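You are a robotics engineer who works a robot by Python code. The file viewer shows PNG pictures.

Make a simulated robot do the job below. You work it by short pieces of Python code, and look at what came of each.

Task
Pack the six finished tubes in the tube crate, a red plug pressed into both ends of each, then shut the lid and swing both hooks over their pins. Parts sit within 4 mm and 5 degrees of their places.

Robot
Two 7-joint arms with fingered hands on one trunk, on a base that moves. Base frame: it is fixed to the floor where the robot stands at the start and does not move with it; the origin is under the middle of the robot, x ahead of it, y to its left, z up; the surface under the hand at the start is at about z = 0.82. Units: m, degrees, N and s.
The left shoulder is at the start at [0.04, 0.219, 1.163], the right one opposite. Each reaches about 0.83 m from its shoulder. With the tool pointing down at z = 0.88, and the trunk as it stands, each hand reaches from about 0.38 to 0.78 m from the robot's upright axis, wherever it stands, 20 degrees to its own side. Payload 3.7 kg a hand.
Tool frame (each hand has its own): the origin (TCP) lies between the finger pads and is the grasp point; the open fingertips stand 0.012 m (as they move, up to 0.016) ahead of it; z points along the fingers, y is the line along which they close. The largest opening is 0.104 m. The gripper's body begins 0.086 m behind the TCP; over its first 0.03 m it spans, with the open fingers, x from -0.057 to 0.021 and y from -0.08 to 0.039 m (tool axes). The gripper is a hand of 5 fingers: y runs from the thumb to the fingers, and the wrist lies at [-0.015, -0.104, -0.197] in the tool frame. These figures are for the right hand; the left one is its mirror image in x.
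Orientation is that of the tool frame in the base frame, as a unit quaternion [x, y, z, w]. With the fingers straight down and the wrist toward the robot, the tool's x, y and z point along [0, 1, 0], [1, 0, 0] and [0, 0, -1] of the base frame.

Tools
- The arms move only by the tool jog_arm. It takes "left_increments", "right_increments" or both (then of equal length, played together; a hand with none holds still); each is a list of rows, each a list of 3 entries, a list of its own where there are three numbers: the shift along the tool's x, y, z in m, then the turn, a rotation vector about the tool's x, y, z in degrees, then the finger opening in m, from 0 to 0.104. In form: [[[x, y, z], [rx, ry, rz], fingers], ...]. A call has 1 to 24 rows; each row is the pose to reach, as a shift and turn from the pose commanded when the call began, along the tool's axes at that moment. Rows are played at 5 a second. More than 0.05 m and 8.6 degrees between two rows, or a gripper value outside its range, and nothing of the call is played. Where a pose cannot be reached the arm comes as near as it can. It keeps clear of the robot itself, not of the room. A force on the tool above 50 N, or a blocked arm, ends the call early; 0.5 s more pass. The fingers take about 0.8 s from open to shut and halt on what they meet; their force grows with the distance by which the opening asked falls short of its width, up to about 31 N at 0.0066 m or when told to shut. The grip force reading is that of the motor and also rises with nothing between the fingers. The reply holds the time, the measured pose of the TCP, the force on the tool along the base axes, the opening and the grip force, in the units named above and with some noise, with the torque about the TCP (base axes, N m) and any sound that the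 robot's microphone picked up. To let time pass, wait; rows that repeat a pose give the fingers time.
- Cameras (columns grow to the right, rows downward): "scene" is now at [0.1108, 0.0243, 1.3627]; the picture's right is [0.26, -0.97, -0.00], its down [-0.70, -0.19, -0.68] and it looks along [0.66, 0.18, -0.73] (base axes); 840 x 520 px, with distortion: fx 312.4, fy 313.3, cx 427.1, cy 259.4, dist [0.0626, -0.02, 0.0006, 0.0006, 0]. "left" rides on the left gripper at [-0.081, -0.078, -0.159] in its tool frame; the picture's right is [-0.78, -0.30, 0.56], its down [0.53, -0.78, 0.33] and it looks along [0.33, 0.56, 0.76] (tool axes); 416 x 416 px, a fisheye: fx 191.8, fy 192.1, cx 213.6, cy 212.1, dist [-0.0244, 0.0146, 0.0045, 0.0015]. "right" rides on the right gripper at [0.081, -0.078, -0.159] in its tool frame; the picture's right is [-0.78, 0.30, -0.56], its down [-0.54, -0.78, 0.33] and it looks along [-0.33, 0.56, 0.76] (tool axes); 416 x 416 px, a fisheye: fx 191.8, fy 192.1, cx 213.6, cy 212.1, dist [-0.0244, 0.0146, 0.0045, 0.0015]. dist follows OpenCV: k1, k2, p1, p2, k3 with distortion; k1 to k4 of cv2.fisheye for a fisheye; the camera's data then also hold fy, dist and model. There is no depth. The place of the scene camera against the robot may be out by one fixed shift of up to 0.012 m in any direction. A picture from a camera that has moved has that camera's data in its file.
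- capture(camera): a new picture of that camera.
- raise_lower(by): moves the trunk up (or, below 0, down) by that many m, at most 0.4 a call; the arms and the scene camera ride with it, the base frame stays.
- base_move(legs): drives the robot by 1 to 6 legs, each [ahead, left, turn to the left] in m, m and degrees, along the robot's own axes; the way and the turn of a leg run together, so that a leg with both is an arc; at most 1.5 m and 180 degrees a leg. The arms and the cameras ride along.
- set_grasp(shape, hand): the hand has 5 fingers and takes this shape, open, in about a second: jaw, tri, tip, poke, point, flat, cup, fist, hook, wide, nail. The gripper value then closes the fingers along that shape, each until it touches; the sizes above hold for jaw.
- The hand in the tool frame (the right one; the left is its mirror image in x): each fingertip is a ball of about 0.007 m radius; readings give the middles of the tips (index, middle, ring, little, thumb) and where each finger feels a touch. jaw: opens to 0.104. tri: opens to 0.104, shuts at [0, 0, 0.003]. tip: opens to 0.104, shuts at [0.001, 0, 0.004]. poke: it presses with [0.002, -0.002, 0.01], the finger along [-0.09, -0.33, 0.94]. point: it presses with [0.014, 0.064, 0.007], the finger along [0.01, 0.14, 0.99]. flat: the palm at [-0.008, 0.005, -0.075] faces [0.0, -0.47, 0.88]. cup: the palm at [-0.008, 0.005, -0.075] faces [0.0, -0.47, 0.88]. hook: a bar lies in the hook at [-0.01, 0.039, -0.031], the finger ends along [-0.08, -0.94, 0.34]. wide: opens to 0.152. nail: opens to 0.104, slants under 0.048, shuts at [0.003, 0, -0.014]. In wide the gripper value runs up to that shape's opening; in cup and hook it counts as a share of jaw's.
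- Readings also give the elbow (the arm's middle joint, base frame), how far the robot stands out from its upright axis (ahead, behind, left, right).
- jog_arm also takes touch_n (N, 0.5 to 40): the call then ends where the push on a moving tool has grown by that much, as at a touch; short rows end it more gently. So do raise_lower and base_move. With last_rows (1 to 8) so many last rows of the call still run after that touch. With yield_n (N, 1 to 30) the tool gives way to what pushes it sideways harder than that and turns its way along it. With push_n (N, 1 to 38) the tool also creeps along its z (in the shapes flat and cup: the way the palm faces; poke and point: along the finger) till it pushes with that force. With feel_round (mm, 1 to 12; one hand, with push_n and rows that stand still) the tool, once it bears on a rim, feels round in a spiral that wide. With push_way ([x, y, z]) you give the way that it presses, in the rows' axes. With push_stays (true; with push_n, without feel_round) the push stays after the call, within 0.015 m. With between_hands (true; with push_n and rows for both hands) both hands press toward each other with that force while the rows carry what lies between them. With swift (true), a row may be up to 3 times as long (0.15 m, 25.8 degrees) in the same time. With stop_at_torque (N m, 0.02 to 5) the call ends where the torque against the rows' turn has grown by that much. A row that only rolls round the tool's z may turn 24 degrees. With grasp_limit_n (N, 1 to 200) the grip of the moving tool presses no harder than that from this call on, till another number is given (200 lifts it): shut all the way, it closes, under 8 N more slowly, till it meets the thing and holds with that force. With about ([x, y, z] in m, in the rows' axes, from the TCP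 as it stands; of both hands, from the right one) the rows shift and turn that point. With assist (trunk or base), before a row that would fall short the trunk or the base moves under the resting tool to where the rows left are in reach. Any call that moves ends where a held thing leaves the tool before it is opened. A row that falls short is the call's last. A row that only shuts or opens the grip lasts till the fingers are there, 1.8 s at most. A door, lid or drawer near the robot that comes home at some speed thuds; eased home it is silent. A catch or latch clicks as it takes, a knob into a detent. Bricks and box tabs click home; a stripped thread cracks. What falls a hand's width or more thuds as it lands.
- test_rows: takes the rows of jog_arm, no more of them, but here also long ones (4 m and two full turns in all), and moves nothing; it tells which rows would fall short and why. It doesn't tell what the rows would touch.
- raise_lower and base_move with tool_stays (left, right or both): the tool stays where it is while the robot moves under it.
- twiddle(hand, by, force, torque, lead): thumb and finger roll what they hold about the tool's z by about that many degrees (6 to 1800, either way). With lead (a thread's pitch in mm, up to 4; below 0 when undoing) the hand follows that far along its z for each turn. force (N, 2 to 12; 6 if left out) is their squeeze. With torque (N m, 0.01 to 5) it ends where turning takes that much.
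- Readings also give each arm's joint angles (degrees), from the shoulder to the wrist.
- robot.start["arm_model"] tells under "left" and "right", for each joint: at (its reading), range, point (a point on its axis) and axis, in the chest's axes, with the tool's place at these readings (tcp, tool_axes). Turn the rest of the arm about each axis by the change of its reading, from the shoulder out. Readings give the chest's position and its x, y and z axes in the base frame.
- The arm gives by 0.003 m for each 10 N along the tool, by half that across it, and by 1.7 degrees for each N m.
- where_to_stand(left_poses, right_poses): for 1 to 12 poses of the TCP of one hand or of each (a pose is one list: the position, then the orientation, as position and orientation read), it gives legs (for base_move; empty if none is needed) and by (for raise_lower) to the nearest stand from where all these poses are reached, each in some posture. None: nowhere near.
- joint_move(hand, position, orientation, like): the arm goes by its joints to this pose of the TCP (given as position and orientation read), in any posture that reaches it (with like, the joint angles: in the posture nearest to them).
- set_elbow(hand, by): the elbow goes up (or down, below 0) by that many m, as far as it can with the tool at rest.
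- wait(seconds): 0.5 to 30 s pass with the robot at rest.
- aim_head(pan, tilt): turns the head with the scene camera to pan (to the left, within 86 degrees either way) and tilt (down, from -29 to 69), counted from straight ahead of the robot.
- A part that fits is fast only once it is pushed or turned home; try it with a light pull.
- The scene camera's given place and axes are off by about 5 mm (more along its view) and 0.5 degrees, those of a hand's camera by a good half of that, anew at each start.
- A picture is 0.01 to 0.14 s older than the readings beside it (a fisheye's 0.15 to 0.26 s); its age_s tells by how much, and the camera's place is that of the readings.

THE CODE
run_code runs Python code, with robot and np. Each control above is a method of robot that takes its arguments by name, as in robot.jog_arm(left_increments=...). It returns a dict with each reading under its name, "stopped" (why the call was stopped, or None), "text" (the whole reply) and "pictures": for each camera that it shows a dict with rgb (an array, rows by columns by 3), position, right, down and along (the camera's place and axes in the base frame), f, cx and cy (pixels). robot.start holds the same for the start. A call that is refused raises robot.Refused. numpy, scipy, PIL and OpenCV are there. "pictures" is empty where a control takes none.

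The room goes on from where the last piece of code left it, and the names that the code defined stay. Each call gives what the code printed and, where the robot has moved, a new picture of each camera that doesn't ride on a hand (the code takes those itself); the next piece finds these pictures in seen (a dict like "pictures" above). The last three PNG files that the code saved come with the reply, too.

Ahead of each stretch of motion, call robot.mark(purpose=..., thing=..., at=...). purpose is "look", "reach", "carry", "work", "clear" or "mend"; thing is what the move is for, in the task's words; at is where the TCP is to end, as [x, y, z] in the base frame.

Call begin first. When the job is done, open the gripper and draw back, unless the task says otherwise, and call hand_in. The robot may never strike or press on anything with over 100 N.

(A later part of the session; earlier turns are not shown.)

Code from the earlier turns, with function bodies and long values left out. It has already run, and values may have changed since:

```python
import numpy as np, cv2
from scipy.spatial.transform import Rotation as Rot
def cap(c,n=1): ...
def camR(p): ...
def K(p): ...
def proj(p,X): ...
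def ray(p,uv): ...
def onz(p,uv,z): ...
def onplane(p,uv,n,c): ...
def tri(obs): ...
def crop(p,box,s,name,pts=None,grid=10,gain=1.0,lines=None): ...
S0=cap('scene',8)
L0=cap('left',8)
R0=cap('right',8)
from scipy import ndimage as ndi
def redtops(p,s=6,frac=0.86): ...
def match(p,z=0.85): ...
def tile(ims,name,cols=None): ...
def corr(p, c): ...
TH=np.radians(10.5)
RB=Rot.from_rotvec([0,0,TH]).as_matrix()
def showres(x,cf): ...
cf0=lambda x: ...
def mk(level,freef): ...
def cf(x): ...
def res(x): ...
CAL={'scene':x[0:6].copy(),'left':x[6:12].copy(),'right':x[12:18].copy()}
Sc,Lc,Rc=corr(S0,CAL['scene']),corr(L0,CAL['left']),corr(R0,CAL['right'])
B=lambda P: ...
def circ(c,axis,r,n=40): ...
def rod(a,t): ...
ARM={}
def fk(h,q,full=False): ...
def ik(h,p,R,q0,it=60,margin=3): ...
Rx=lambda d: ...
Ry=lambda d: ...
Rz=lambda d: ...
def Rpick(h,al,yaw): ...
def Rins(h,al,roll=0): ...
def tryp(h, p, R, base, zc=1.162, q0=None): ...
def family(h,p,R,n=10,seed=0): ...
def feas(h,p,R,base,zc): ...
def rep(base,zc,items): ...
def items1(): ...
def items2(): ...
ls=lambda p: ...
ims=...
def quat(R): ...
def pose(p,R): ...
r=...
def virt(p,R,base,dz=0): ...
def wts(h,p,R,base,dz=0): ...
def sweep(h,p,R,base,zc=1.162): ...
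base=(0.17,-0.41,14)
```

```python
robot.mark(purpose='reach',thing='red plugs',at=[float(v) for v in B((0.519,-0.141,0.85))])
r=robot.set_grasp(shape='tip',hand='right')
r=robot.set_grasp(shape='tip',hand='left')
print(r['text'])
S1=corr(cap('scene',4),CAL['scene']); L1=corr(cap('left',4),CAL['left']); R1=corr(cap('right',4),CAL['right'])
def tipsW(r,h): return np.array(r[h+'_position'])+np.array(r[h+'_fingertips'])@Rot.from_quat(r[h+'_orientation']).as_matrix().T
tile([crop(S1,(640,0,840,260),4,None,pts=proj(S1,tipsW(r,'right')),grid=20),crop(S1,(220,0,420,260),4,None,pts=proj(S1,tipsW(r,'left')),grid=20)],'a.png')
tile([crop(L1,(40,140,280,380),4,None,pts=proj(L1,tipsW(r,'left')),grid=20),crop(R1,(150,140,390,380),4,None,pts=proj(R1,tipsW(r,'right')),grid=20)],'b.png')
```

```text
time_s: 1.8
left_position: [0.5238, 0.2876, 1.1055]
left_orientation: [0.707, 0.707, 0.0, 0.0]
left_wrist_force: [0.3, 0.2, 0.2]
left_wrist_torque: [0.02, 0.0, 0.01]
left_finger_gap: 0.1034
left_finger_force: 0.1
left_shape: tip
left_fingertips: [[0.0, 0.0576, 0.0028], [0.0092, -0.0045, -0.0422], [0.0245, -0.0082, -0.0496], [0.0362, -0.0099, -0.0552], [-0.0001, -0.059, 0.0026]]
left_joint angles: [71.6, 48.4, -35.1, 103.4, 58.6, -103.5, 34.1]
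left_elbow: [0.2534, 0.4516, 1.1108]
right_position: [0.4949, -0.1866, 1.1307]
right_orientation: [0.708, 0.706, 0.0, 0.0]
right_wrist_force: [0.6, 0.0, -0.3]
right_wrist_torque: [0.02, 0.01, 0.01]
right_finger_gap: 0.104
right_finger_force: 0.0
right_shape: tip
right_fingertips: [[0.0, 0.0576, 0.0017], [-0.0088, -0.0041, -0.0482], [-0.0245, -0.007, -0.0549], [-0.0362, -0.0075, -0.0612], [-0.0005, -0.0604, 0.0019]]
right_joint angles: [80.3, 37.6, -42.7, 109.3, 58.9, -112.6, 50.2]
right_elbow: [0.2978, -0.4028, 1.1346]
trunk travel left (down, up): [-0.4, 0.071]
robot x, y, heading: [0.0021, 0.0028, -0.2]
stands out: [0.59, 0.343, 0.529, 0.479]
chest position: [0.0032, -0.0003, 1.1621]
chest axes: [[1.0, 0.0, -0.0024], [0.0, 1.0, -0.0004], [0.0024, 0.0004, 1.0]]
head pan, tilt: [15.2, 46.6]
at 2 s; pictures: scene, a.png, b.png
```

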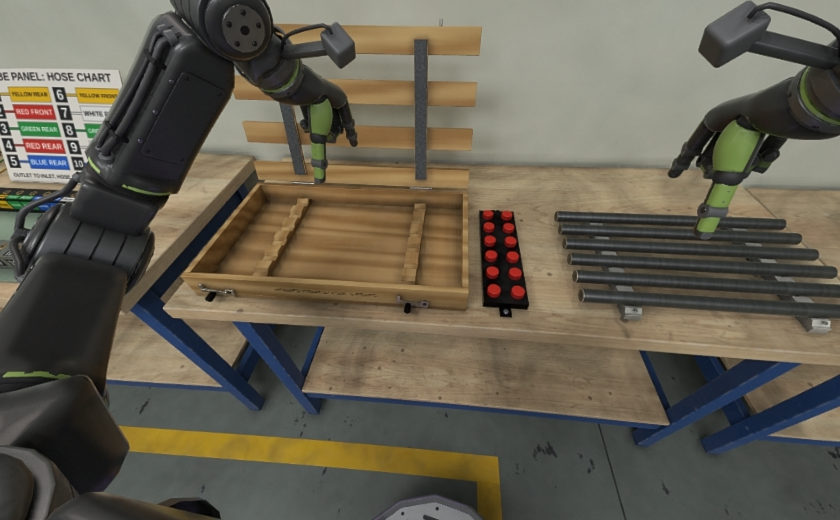

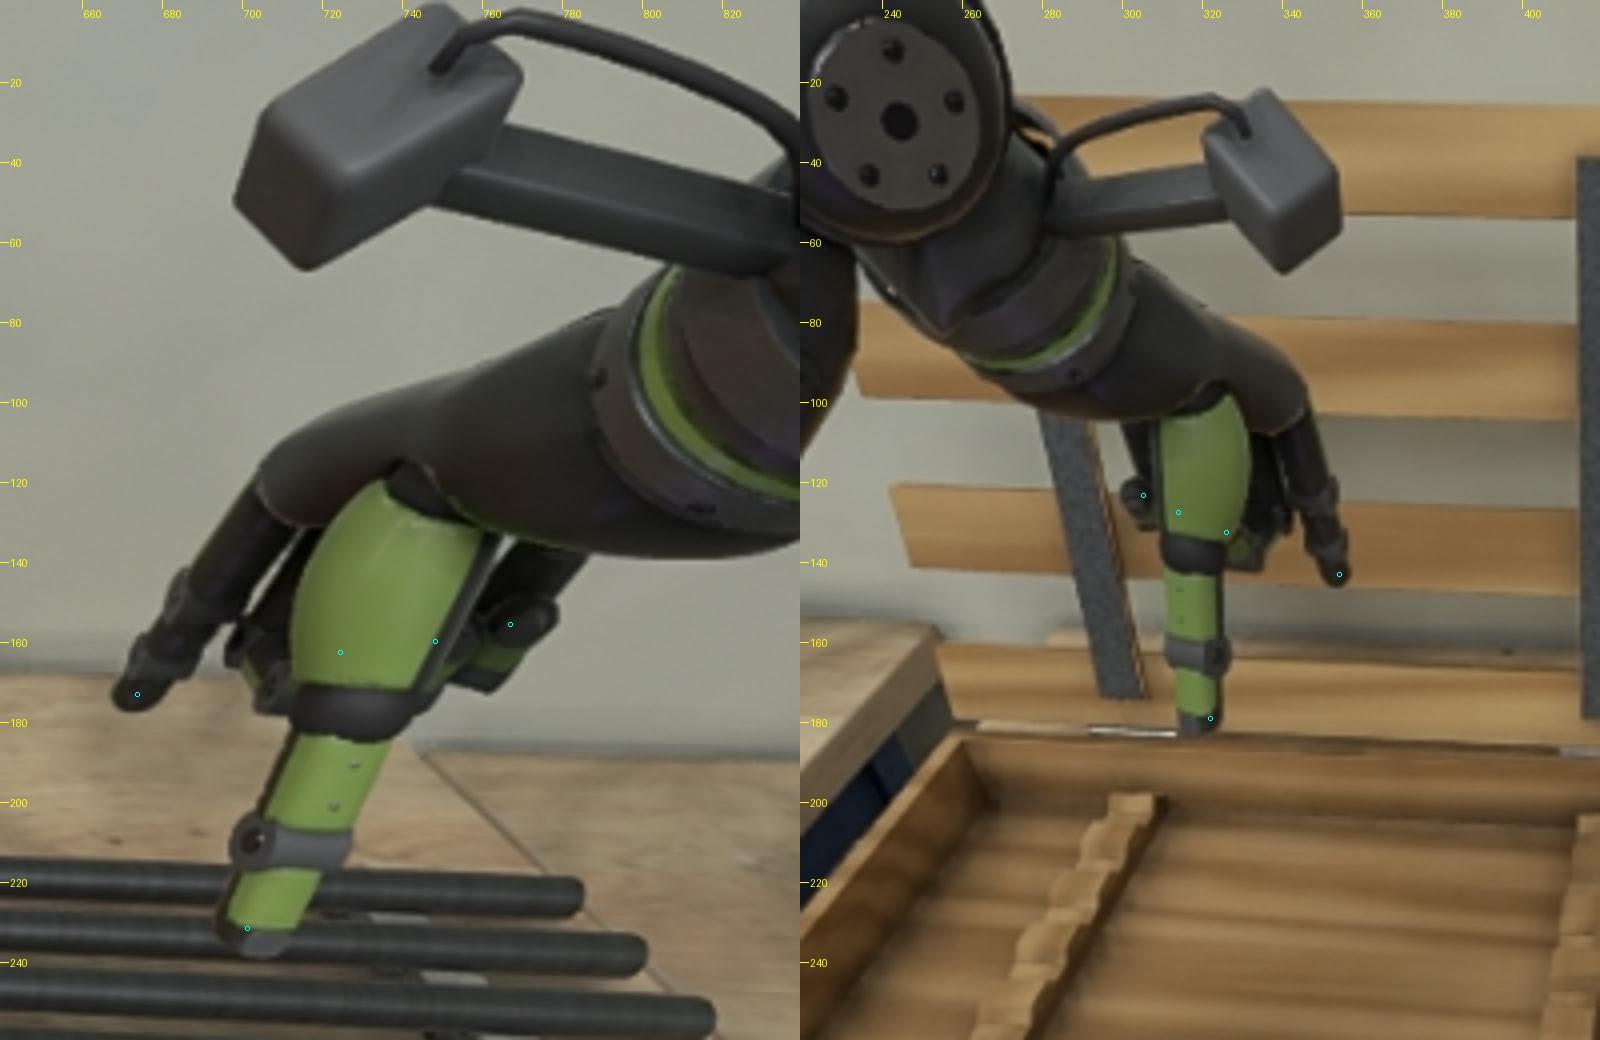

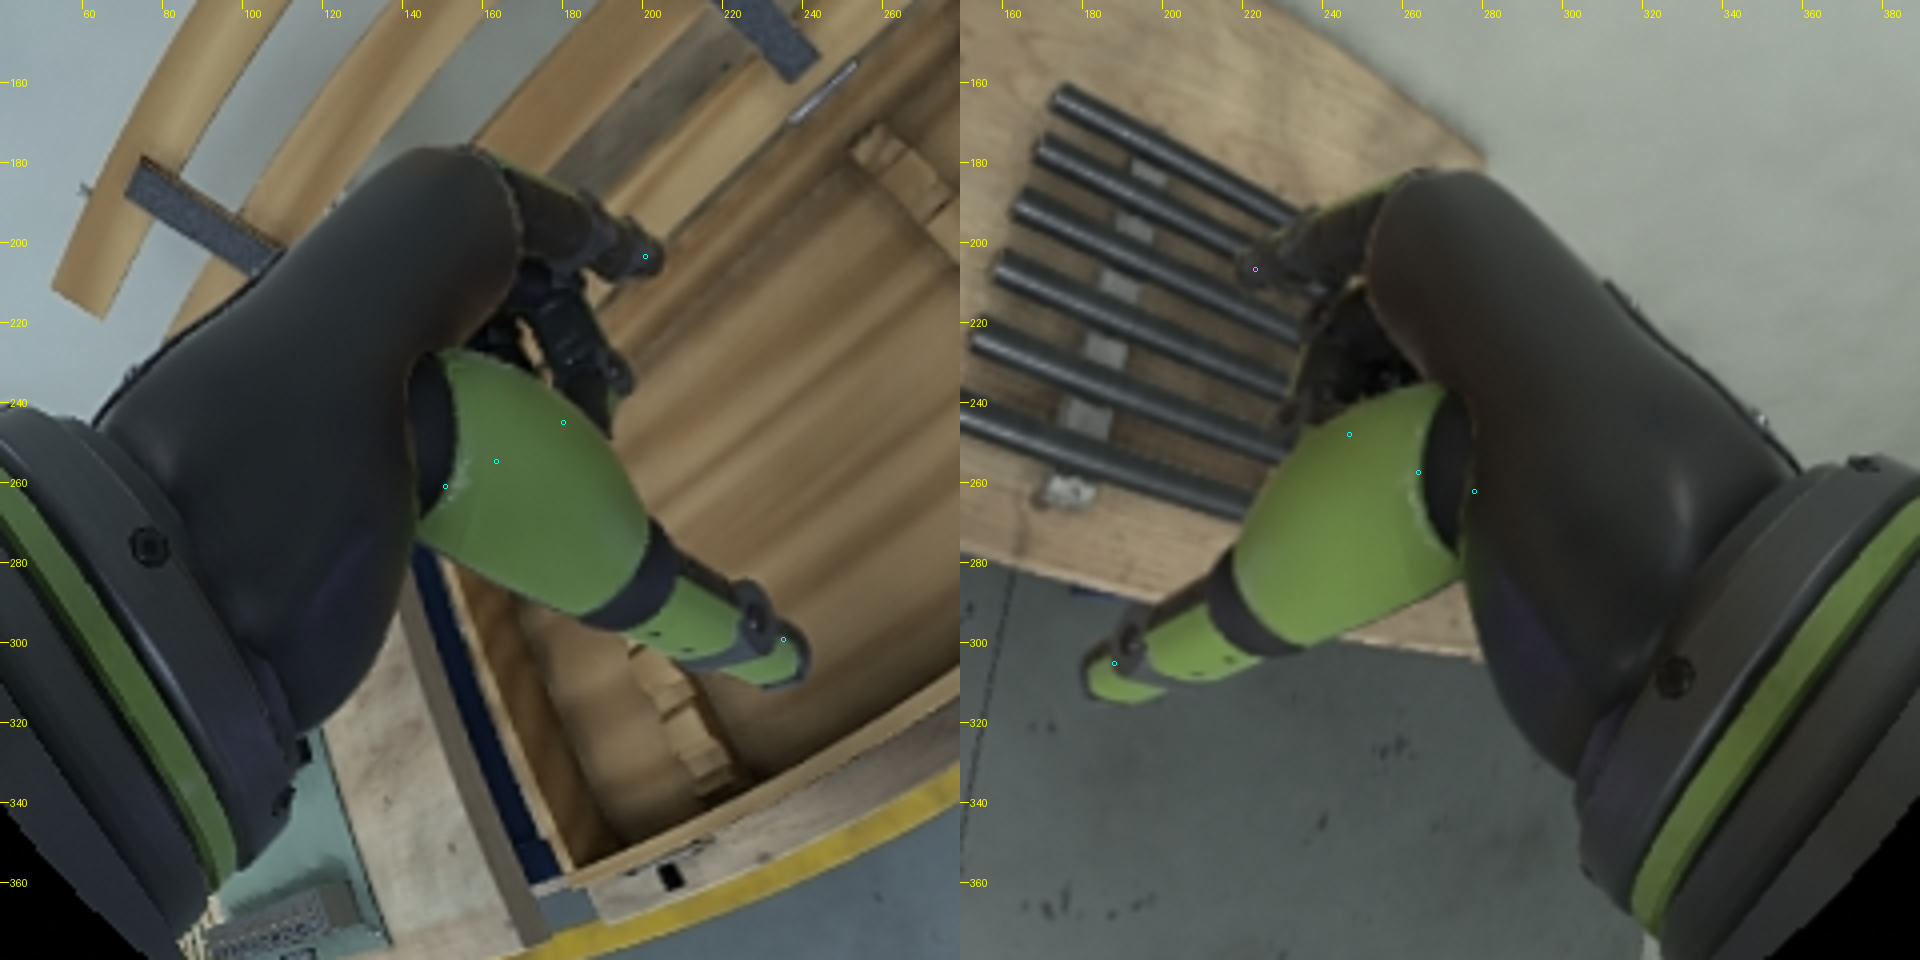

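```python
from scipy.spatial.transform import Slerp
LAST={'r':r}
def upd(r): LAST['r']=r; return r
def cur(h,r=None):
    r=r or LAST['r']; return np.array(r[h+'_position'],float),Rot.from_quat(r[h+'_orientation']).as_matrix()
def torow(p0,R0,p,R,g):
    return [[float(v) for v in R0.T@(p-p0)],[float(v) for v in np.degrees(Rot.from_matrix(R0.T@R).as_rotvec())],float(g)]
for h,seq in (('right',[((0.519,-0.141,0.85),Rpick('right',45,115)),((0.519,-0.80,0.852),Rins('right',45)),((0.769,-0.141,0.85),Rpick('right',45,115)),((0.769,-0.80,0.852),Rins('right',45))]),
              ('left',[((0.519,-0.093,0.85),Rpick('left',45,25)),((0.519,-0.235,0.852),Rins('left',45)),((0.769,-0.093,0.85),Rpick('left',45,25)),((0.769,-0.235,0.852),Rins('left',45))])):
    p0,R0_=cur(h)
    for base in [(0.12,-0.41,12),(0.17,-0.41,14),(0.20,-0.41,12)]:
        rows=[torow(p0,R0_,*virt(p,R,base),0.04) for p,R in seq]
        t=robot.test_rows(**{h+'_increments':rows}); print(h,base,t['text'])
```

```text
right (0.12, -0.41, 12) every row is in reach
right fingertips at the last pose, as now bent (base frame): [[0.61, -0.528, 0.852], [0.541, -0.555, 0.88], [0.534, -0.571, 0.874], [0.531, -0.583, 0.871], [0.494, -0.503, 0.852]]
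right (0.17, -0.41, 14) every row is in reach
right fingertips at the last pose, as now bent (base frame): [[0.542, -0.537, 0.852], [0.472, -0.562, 0.88], [0.465, -0.577, 0.874], [0.462, -0.589, 0.871], [0.428, -0.508, 0.852]]
right (0.2, -0.41, 12) right hand would fall short: row 2 (row 2: joint 4 at its end (1 is at the shoulder); short by 0.391 m and 81.0 degrees; another posture of the arm reaches the last pose; with assist the robot looks for a place from which the rows are in reach)
right fingertips at the last pose, as now bent (base frame): [[0.531, -0.511, 0.852], [0.462, -0.539, 0.88], [0.456, -0.555, 0.874], [0.452, -0.566, 0.871], [0.416, -0.487, 0.852]]
left (0.12, -0.41, 12) every row is in reach
left fingertips at the last pose, as now bent (base frame): [[0.725, 0.021, 0.852], [0.672, 0.071, 0.877], [0.672, 0.089, 0.871], [0.672, 0.101, 0.868], [0.611, 0.046, 0.852]]
left (0.17, -0.41, 14) every row is in reach
left fingertips at the last pose, as now bent (base frame): [[0.677, 0.007, 0.852], [0.626, 0.06, 0.877], [0.626, 0.077, 0.871], [0.627, 0.09, 0.868], [0.563, 0.037, 0.852]]
left (0.2, -0.41, 12) every row is in reach
left fingertips at the last pose, as now bent (base frame): [[0.647, 0.037, 0.852], [0.594, 0.088, 0.877], [0.594, 0.106, 0.871], [0.594, 0.118, 0.868], [0.532, 0.063, 0.852]]
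at 2 s; pictures: scene
```

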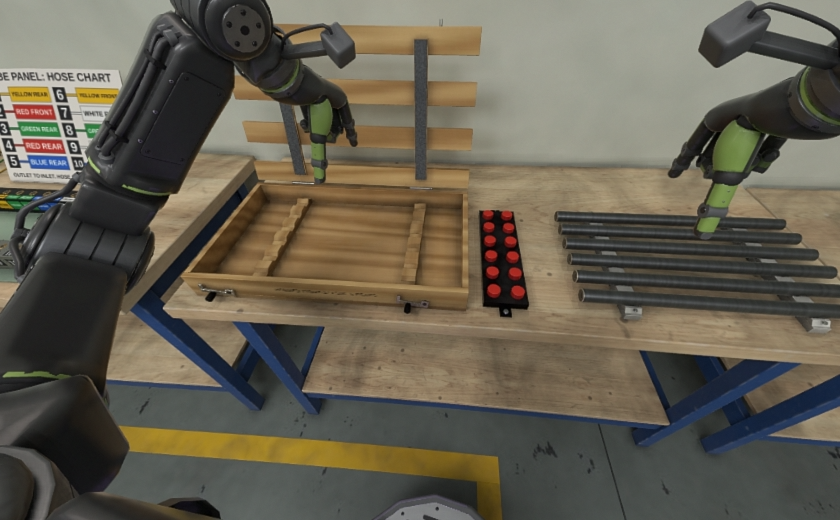

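```python
def leg_to(base_b):
    x,y,hd=LAST['r']['robot x, y, heading']
    T=B((base_b[0],base_b[1],0))[:2]; th=np.radians(base_b[2]+np.degrees(TH)-hd)
    d=Rz(-hd)[:2,:2]@(T-[x,y])
    V=np.eye(2) if abs(th)<1e-6 else np.array([[np.sin(th),-(1-np.cos(th))],[1-np.cos(th),np.sin(th)]])/th
    a=np.linalg.solve(V,d); return [float(a[0]),float(a[1]),float(np.degrees(th))]
lg=leg_to((0.135,-0.41,12)); print(lg)
robot.mark(purpose='reach',thing='red plugs and tubes',at=[float(v) for v in B((0.519,-0.141,0.85))])
r=upd(robot.base_move(legs=[lg])); print(r['text'])
r=upd(robot.aim_head(pan=-12,tilt=52))
x,y,hd=r['robot x, y, heading']; print(np.array([x,y,0])@RB,hd-10.5)
```

```text
[0.12857757275301956, -0.41656526968185303, 22.7]
time_s: 4.9
left_position: [0.5713, 0.0985, 1.104]
left_orientation: [0.554, 0.833, -0.001, -0.001]
left_wrist_force: [-0.6, -0.1, 0.1]
left_wrist_torque: [0.01, 0.02, -0.01]
left_finger_gap: 0.1041
left_finger_force: 0.1
left_shape: tip
left_fingertips: [[-0.0001, 0.0575, 0.0023], [0.0088, -0.0039, -0.0464], [0.0257, -0.0067, -0.0547], [0.036, -0.0077, -0.0623], [0.0001, -0.0594, 0.0014]]
left_joint angles: [71.6, 48.4, -35.1, 103.4, 58.6, -103.5, 34.1]
left_elbow: [0.2599, 0.1433, 1.1087]
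right_position: [0.7292, -0.3507, 1.1298]
right_orientation: [0.554, 0.833, -0.001, -0.001]
right_wrist_force: [0.3, -1.3, -0.2]
right_wrist_torque: [0.01, 0.01, 0.0]
right_finger_gap: 0.104
right_finger_force: 0.1
right_shape: tip
right_fingertips: [[0.0, 0.0576, 0.0017], [-0.0088, -0.0041, -0.0482], [-0.0245, -0.007, -0.0549], [-0.0362, -0.0075, -0.0612], [-0.0005, -0.0604, 0.0019]]
right_joint angles: [80.3, 37.7, -42.6, 109.4, 59.0, -112.6, 50.1]
right_elbow: [0.6303, -0.6237, 1.1356]
trunk travel left (down, up): [-0.4, 0.071]
robot x, y, heading: [0.2025, -0.3689, 22.9]
stands out: [0.591, 0.343, 0.528, 0.48]
chest position: [0.2029, -0.3682, 1.163]
chest axes: [[0.9221, 0.387, -0.0027], [-0.387, 0.9221, 0.0001], [0.0025, 0.0009, 1.0]]
head pan, tilt: [15.2, 46.6]
[ 0.132  -0.3996  0.    ] 12.399999999999999
at 6 s; pictures: scene
```

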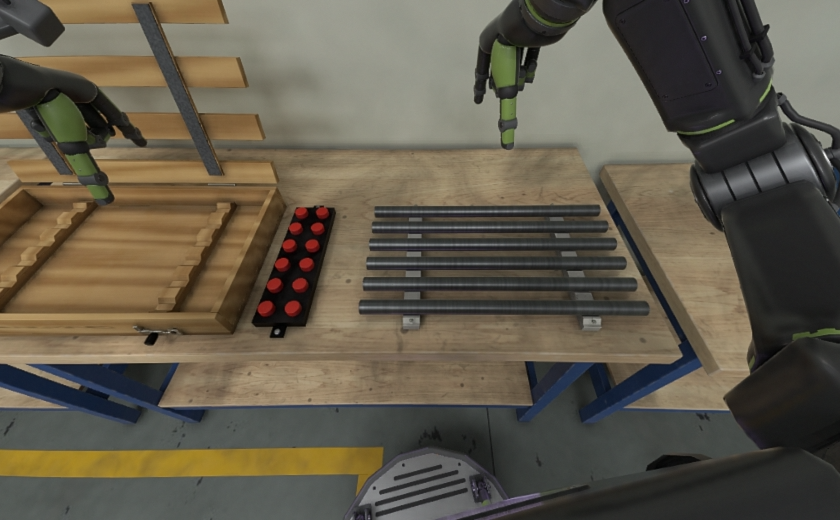

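```python
S2r=cap('scene',8); L2r=cap('left',8); R2r=cap('right',8)
S2,L2,R2=corr(S2r,CAL['scene']),corr(L2r,CAL['left']),corr(R2r,CAL['right'])
crop(S2,(560,135,760,390),6,'a.png')
crop(Sc,(700,160,840,280),8,'b.png')
tile([crop(L2,(0,0,416,416),2,None,grid=40),crop(R2,(0,0,416,416),2,None,grid=40)],'c.png')
for p in (S2,L2,R2):
    o=redtops(p); 
    if len(o): print(np.array(sorted([list(onz(p,q[:2],0.8513)@RB) for q in o],key=lambda a:(round(a[1]/0.048-0.5),a[0]))))
```

```text
[[ 0.52   -0.1397  0.8513]
 [ 0.5705 -0.1398  0.8513]
 [ 0.6209 -0.1399  0.8513]
 [ 0.6707 -0.1399  0.8513]
 [ 0.7208 -0.14    0.8513]
 [ 0.7707 -0.1401  0.8513]
 [ 0.5201 -0.0915  0.8513]
 [ 0.5708 -0.0916  0.8513]
 [ 0.6209 -0.0914  0.8513]
 [ 0.6709 -0.0917  0.8513]
 [ 0.721  -0.0918  0.8513]
 [ 0.7713 -0.0918  0.8513]]
[[ 0.5188 -0.1417  0.8513]
 [ 0.5689 -0.1421  0.8513]
 [ 0.6191 -0.1421  0.8513]
 [ 0.6691 -0.142   0.8513]
 [ 0.7192 -0.1421  0.8513]
 [ 0.7695 -0.1423  0.8513]
 [ 0.519  -0.0937  0.8513]
 [ 0.5691 -0.0939  0.8513]
 [ 0.6195 -0.0938  0.8513]
 [ 0.6694 -0.094   0.8513]
 [ 0.7198 -0.094   0.8513]
 [ 0.7696 -0.0939  0.8513]]
[[ 0.5192 -0.1403  0.8513]
 [ 0.5692 -0.1402  0.8513]
 [ 0.6192 -0.1403  0.8513]
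 [ 0.6694 -0.1402  0.8513]
 [ 0.7196 -0.1401  0.8513]
 [ 0.7695 -0.1403  0.8513]
 [ 0.5218 -0.0936  0.8513]
 [ 0.5694 -0.0925  0.8513]
 [ 0.6195 -0.0922  0.8513]
 [ 0.6696 -0.0921  0.8513]
 [ 0.7198 -0.0923  0.8513]
 [ 0.7695 -0.0925  0.8513]]
at 6 s; pictures: a.png, b.png, c.png
```

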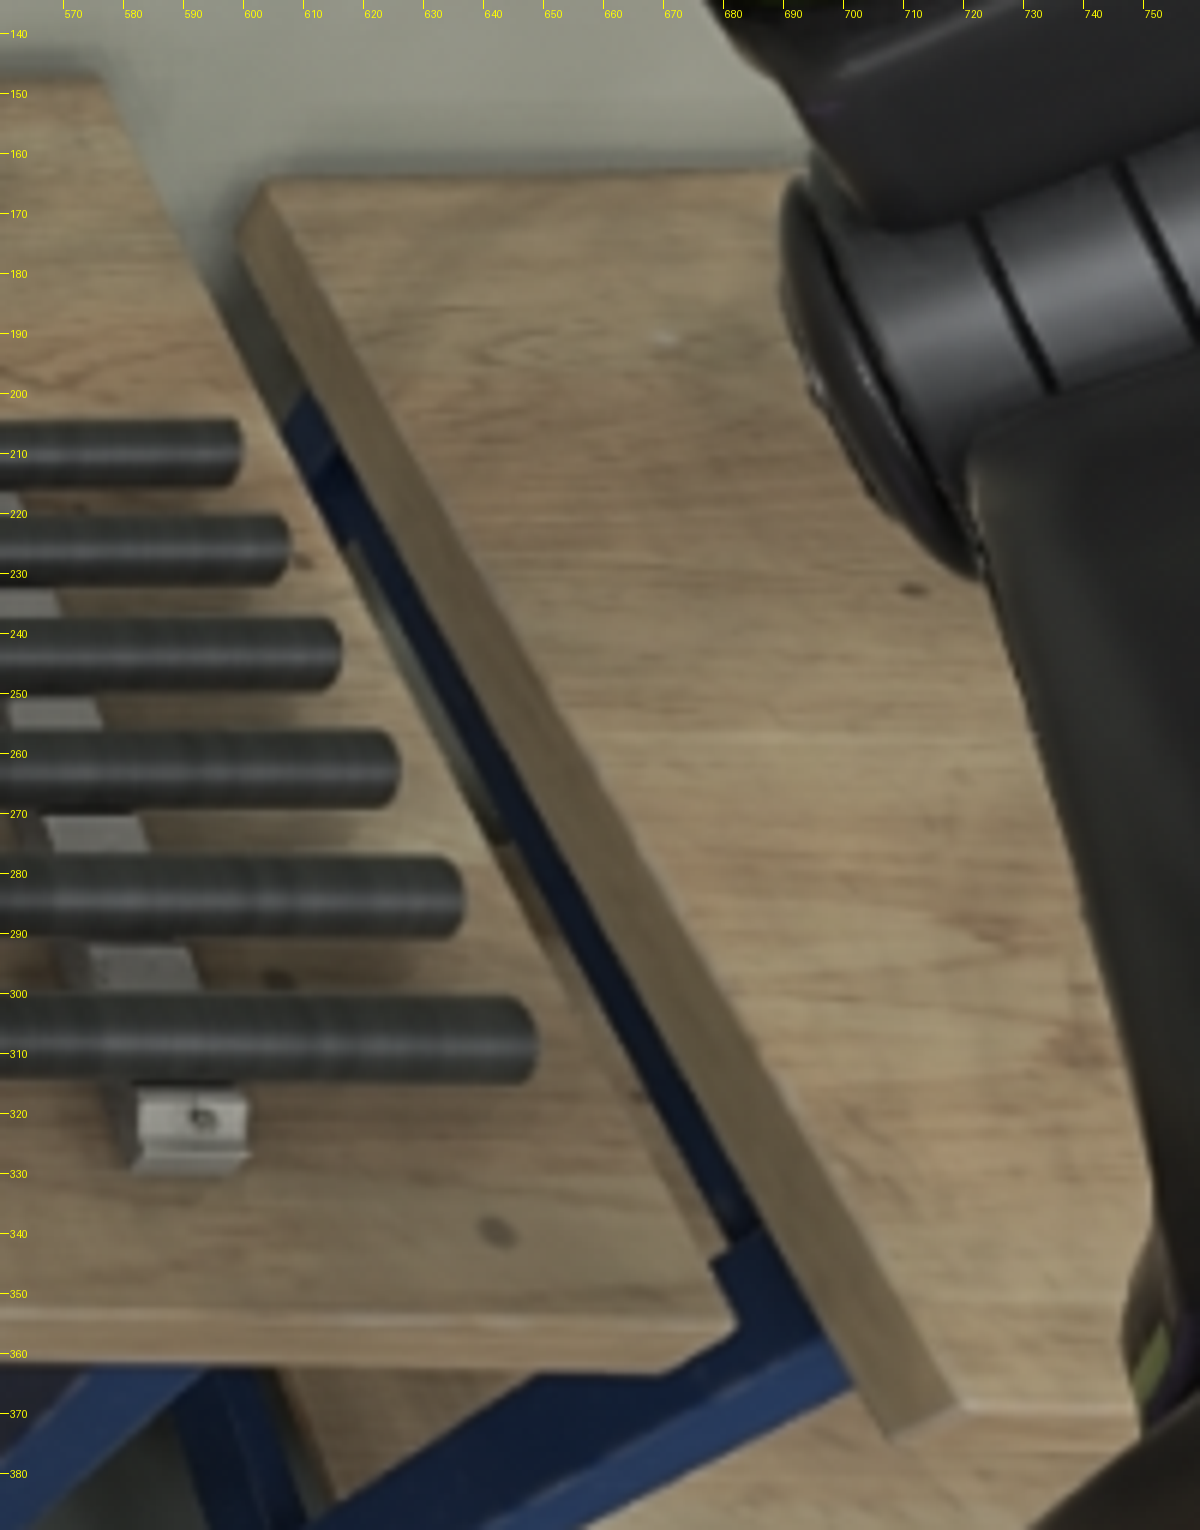

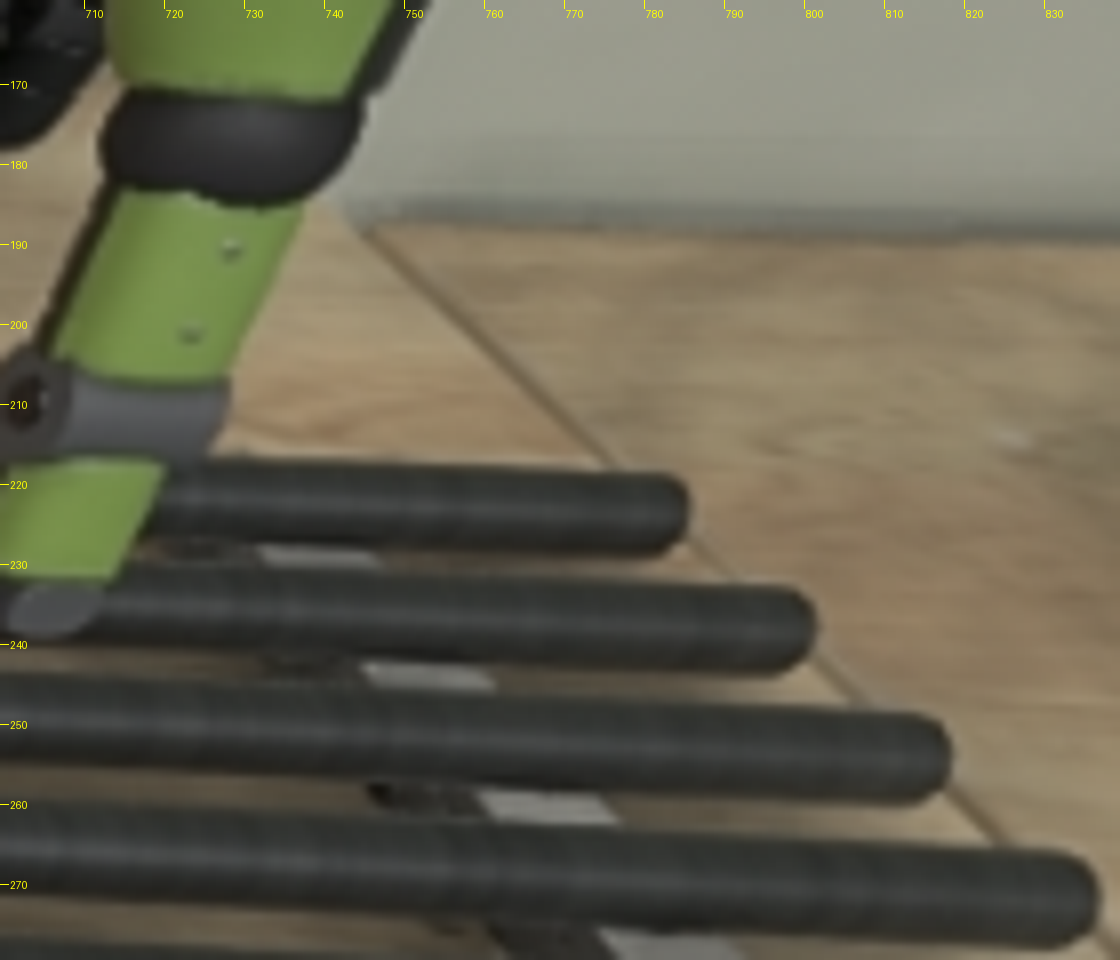

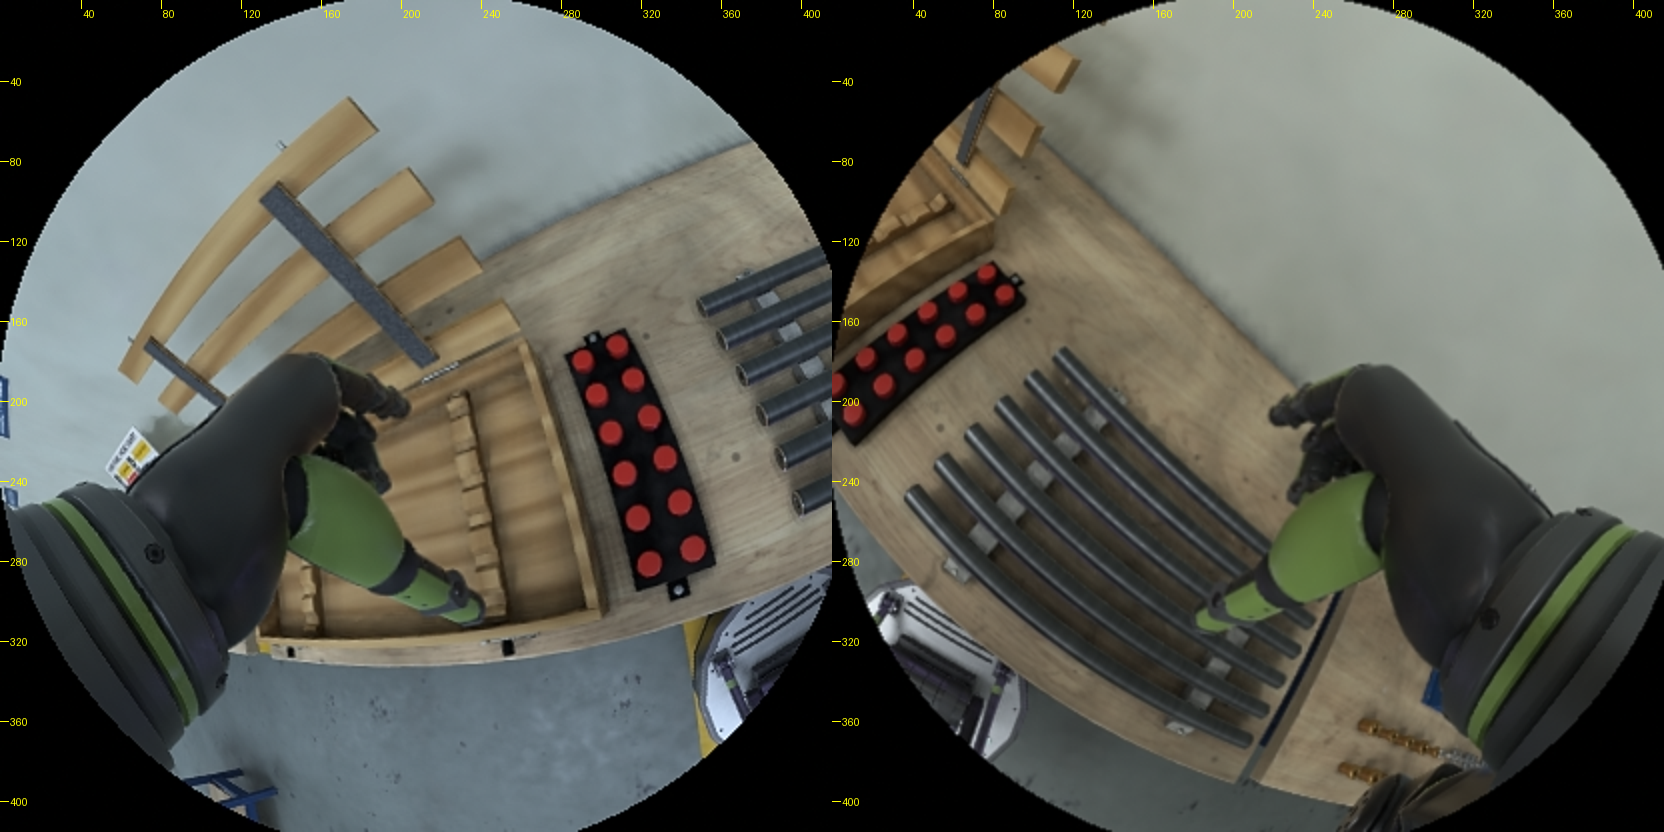

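```python
X,e=tri([(Sc,(826,214.2)),(S2,(670,190.8))]); print(X@RB,e)
zn=X[2]
for q in [(603.5,164.8),(719.5,368.8)]: print(onz(S2,q,zn)@RB)
for q in [(576,147),(682.5,355.5)]: print(onz(S2,q,0.8227)@RB)
print(tri([(S2,(719.5,368.8)),(R2,(208.5,389.5))]))
for q in [(264,361),(255,384),(297,345)]: print('things',onz(R2,q,zn+0.01)@RB)
crop(R2,(160,280,340,416),8,'a.png')
```

```text
[ 0.9341 -1.0524  0.7621] [array([-0.1, -0.3]), array([0.1, 0.3])]
[ 1.0585 -0.9163  0.7621]
[ 0.4458 -0.9148  0.7621]
[ 1.0607 -0.8137  0.8227]
[ 0.4454 -0.8145  0.8227]
(array([ 0.6016, -0.8088,  0.7601]), [array([-6. ,  1.2]), array([2.4, 1. ])])
things [ 0.6252 -1.0774  0.7721]
things [ 0.5212 -1.0886  0.7721]
things [ 0.7618 -1.2804  0.7721]
at 6 s; pictures: a.png
```

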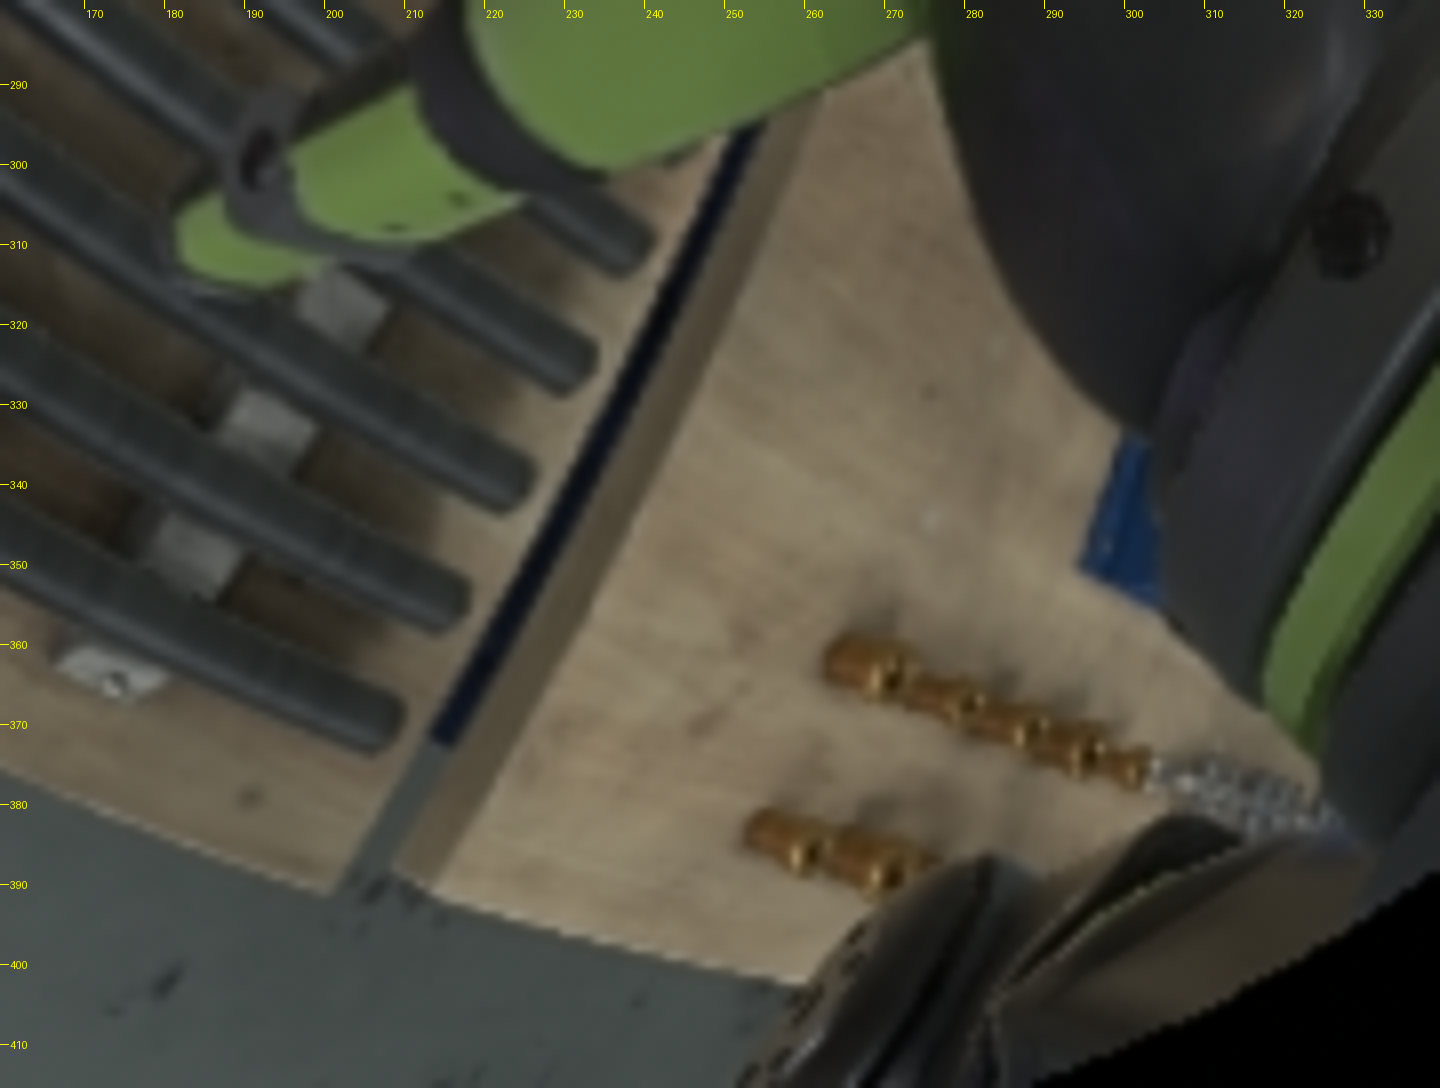

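```python
def gray(p): return p['rgb'].astype(float).mean(2)
def samp(img,uv): return ndi.map_coordinates(img,[uv[...,1],uv[...,0]],order=3,mode='nearest',prefilter=False)
def rays(p,UV):
    UV=np.atleast_2d(UV); x=(UV[:,0]-p['cx'])/p['f']; y=(UV[:,1]-p['cy'])/p['fy']; d=p['dist']
    if p['model']=='fisheye':
        td=np.maximum(np.hypot(x,y),1e-12); th=td.copy()
        for i in range(20): th=td/(1+d[0]*th**2+d[1]*th**4+d[2]*th**6+d[3]*th**8)
        Y=np.stack([np.sin(th)*x/td,np.sin(th)*y/td,np.cos(th)],1)
    else:
        a,b=x.copy(),y.copy()
        for i in range(30):
            r2=a*a+b*b; k=1+d[0]*r2+d[1]*r2**2+d[4]*r2**3
            a,b=(x-2*d[2]*a*b-d[3]*(r2+2*a*a))/k,(y-d[2]*(r2+2*b*b)-2*d[3]*a*b)/k
        Y=np.stack([a,b,np.ones_like(a)],1); Y/=np.linalg.norm(Y,axis=1)[:,None]
    return Y   # camera axes
def inview(p,uv,m=6):
    h,w=p['rgb'].shape[:2]
    ok=(uv[...,0]>m)&(uv[...,0]<w-m)&(uv[...,1]>m)&(uv[...,1]<h-m)
    if p['model']=='fisheye': ok&=np.hypot(uv[...,0]-p['cx'],uv[...,1]-p['cy'])<205
    return ok
def tube_edges(p,A,Bp,ts,rad=0.0125,win=2.5):
    # A,Bp ends (base frame); returns list of (t,uv+,uv-) where both edges are dark-grey inside, wood outside
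    a=p['rgb'].astype(float)
    img=ndi.spline_filter(a[...,0]); blue=ndi.spline_filter(a[...,2]); grn=ndi.spline_filter(a[...,1])
    ax=(Bp-A)/np.linalg.norm(Bp-A); out=[]
    for t in ts:
        c=A+t*(Bp-A); w=p['position']-c; w-=ax*(w@ax); D=np.linalg.norm(w); w/=D; n=np.cross(ax,w)
        e=[]
        for sg in (1,-1):
            q=c+rad*(w*rad/D+sg*n*np.sqrt(1-(rad/D)**2))
            if (q-p['position'])@p['along']<0.02: break
            uv,uv2,uvc=proj(p,[q,q+ax*0.002,c])
            if not inview(p,uv): break
            tg=(uv2-uv)/np.linalg.norm(uv2-uv); nn=np.array([-tg[1],tg[0]]); nn*=np.sign(nn@(uv-uvc))
            s=np.arange(-win-1.5,win+1.51,0.1)
            G=uv+s[:,None,None]*nn+np.arange(-1.5,1.6,0.75)[None,:,None]*tg
            pr=samp(img,G).mean(1); pb=samp(blue,G).mean(1); pg=samp(grn,G).mean(1)
            g=np.gradient(pr); k=np.argmax(g[15:-15])+15
            if k<=15 or k>=len(s)-16: break
            i0,i1=k-15,k+15
            if pr[i1]-pr[i0]<22 or pr[i1]<1.2*pb[i1] or pr[i1]<pg[i1] or pr[i0]>1.15*pb[i0]+4 or pr[i1]>1.6*pg[i1]: break
            gg=np.clip(g[i0:i1+1],0,None)**2
            e.append(uv+nn*(gg@s[i0:i1+1])/gg.sum())
        if len(e)==2: out.append((t,e[0],e[1]))
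    return out
PLUG=np.array([[0.519+0.05*(i%6),-0.1411+0.048*(i//6),0.8513] for i in range(12)])
TUBE=np.array([[[0.5185+0.05*i,-0.2635,0.852],[0.5185+0.05*i,-0.7635,0.852]] for i in range(6)])
def plug_obs(p,present=range(12),tol=3.5):
    o=redtops(p); out={}
    if not len(o): return out
    for i in present:
        c=B(PLUG[i]); 
        if (c-p['position'])@p['along']<0.02: continue
        uv=proj(p,c)[0]; ring=proj(p,circ(c,[0,0,1],0.014,41)[:-1])
        if not inview(p,ring,2).all(): continue
        area=0.5*abs(np.sum(ring[:,0]*np.roll(ring[:,1],1)-ring[:,1]*np.roll(ring[:,0],1)))
        d=np.linalg.norm(o[:,:2]-uv,axis=1); k=d.argmin()
        if d[k]<tol and 0.55<o[k,2]/area<1.15: out[i]=o[k,:2]
    return out
VIEWS=[]
def addview(cam,praw,present=range(12),tubes=range(6),name=''):
    p=corr(praw,CAL[cam]); v=dict(cam=cam,p=praw,name=name,plug=plug_obs(p,present),tube={})
    for i in tubes:
        e=tube_edges(p,B(TUBE[i,0]),B(TUBE[i,1]),np.linspace(0.03,0.97,32))
        if len(e): v['tube'][i]=(np.array([q[0] for q in e]),rays(p,np.array([q[1] for q in e])),rays(p,np.array([q[2] for q in e])),e)
    VIEWS.append(v); print(name,len(v['plug']),{i:len(t[0]) for i,t in v['tube'].items()}); return v
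for c,p,n in (('scene',S0,'S0'),('left',L0,'L0'),('right',R0,'R0'),('scene',S2r,'S2'),('left',L2r,'L2'),('right',R2r,'R2')): addview(c,p,name=n)
def vpts(v): return [q for t in v['tube'].values() for e in t[3] for q in e[1:]]+list(v['plug'].values())
crop(S2,(340,190,670,335),5,'a.png',pts=vpts(VIEWS[3]),grid=20)
crop(R2,(0,120,260,400),5,'b.png',pts=vpts(VIEWS[5]),grid=20)
```

```text
S0 12 {0: 15, 1: 20, 2: 22, 3: 18, 4: 17, 5: 20}
L0 12 {}
R0 12 {0: 9, 1: 7, 2: 10, 3: 12, 4: 8, 5: 9}
S2 12 {0: 24, 1: 25, 2: 25, 3: 25, 4: 22, 5: 27}
L2 12 {}
R2 10 {0: 3, 1: 2, 2: 3, 3: 2, 4: 9, 5: 12}
at 6 s; pictures: a.png, b.png
```

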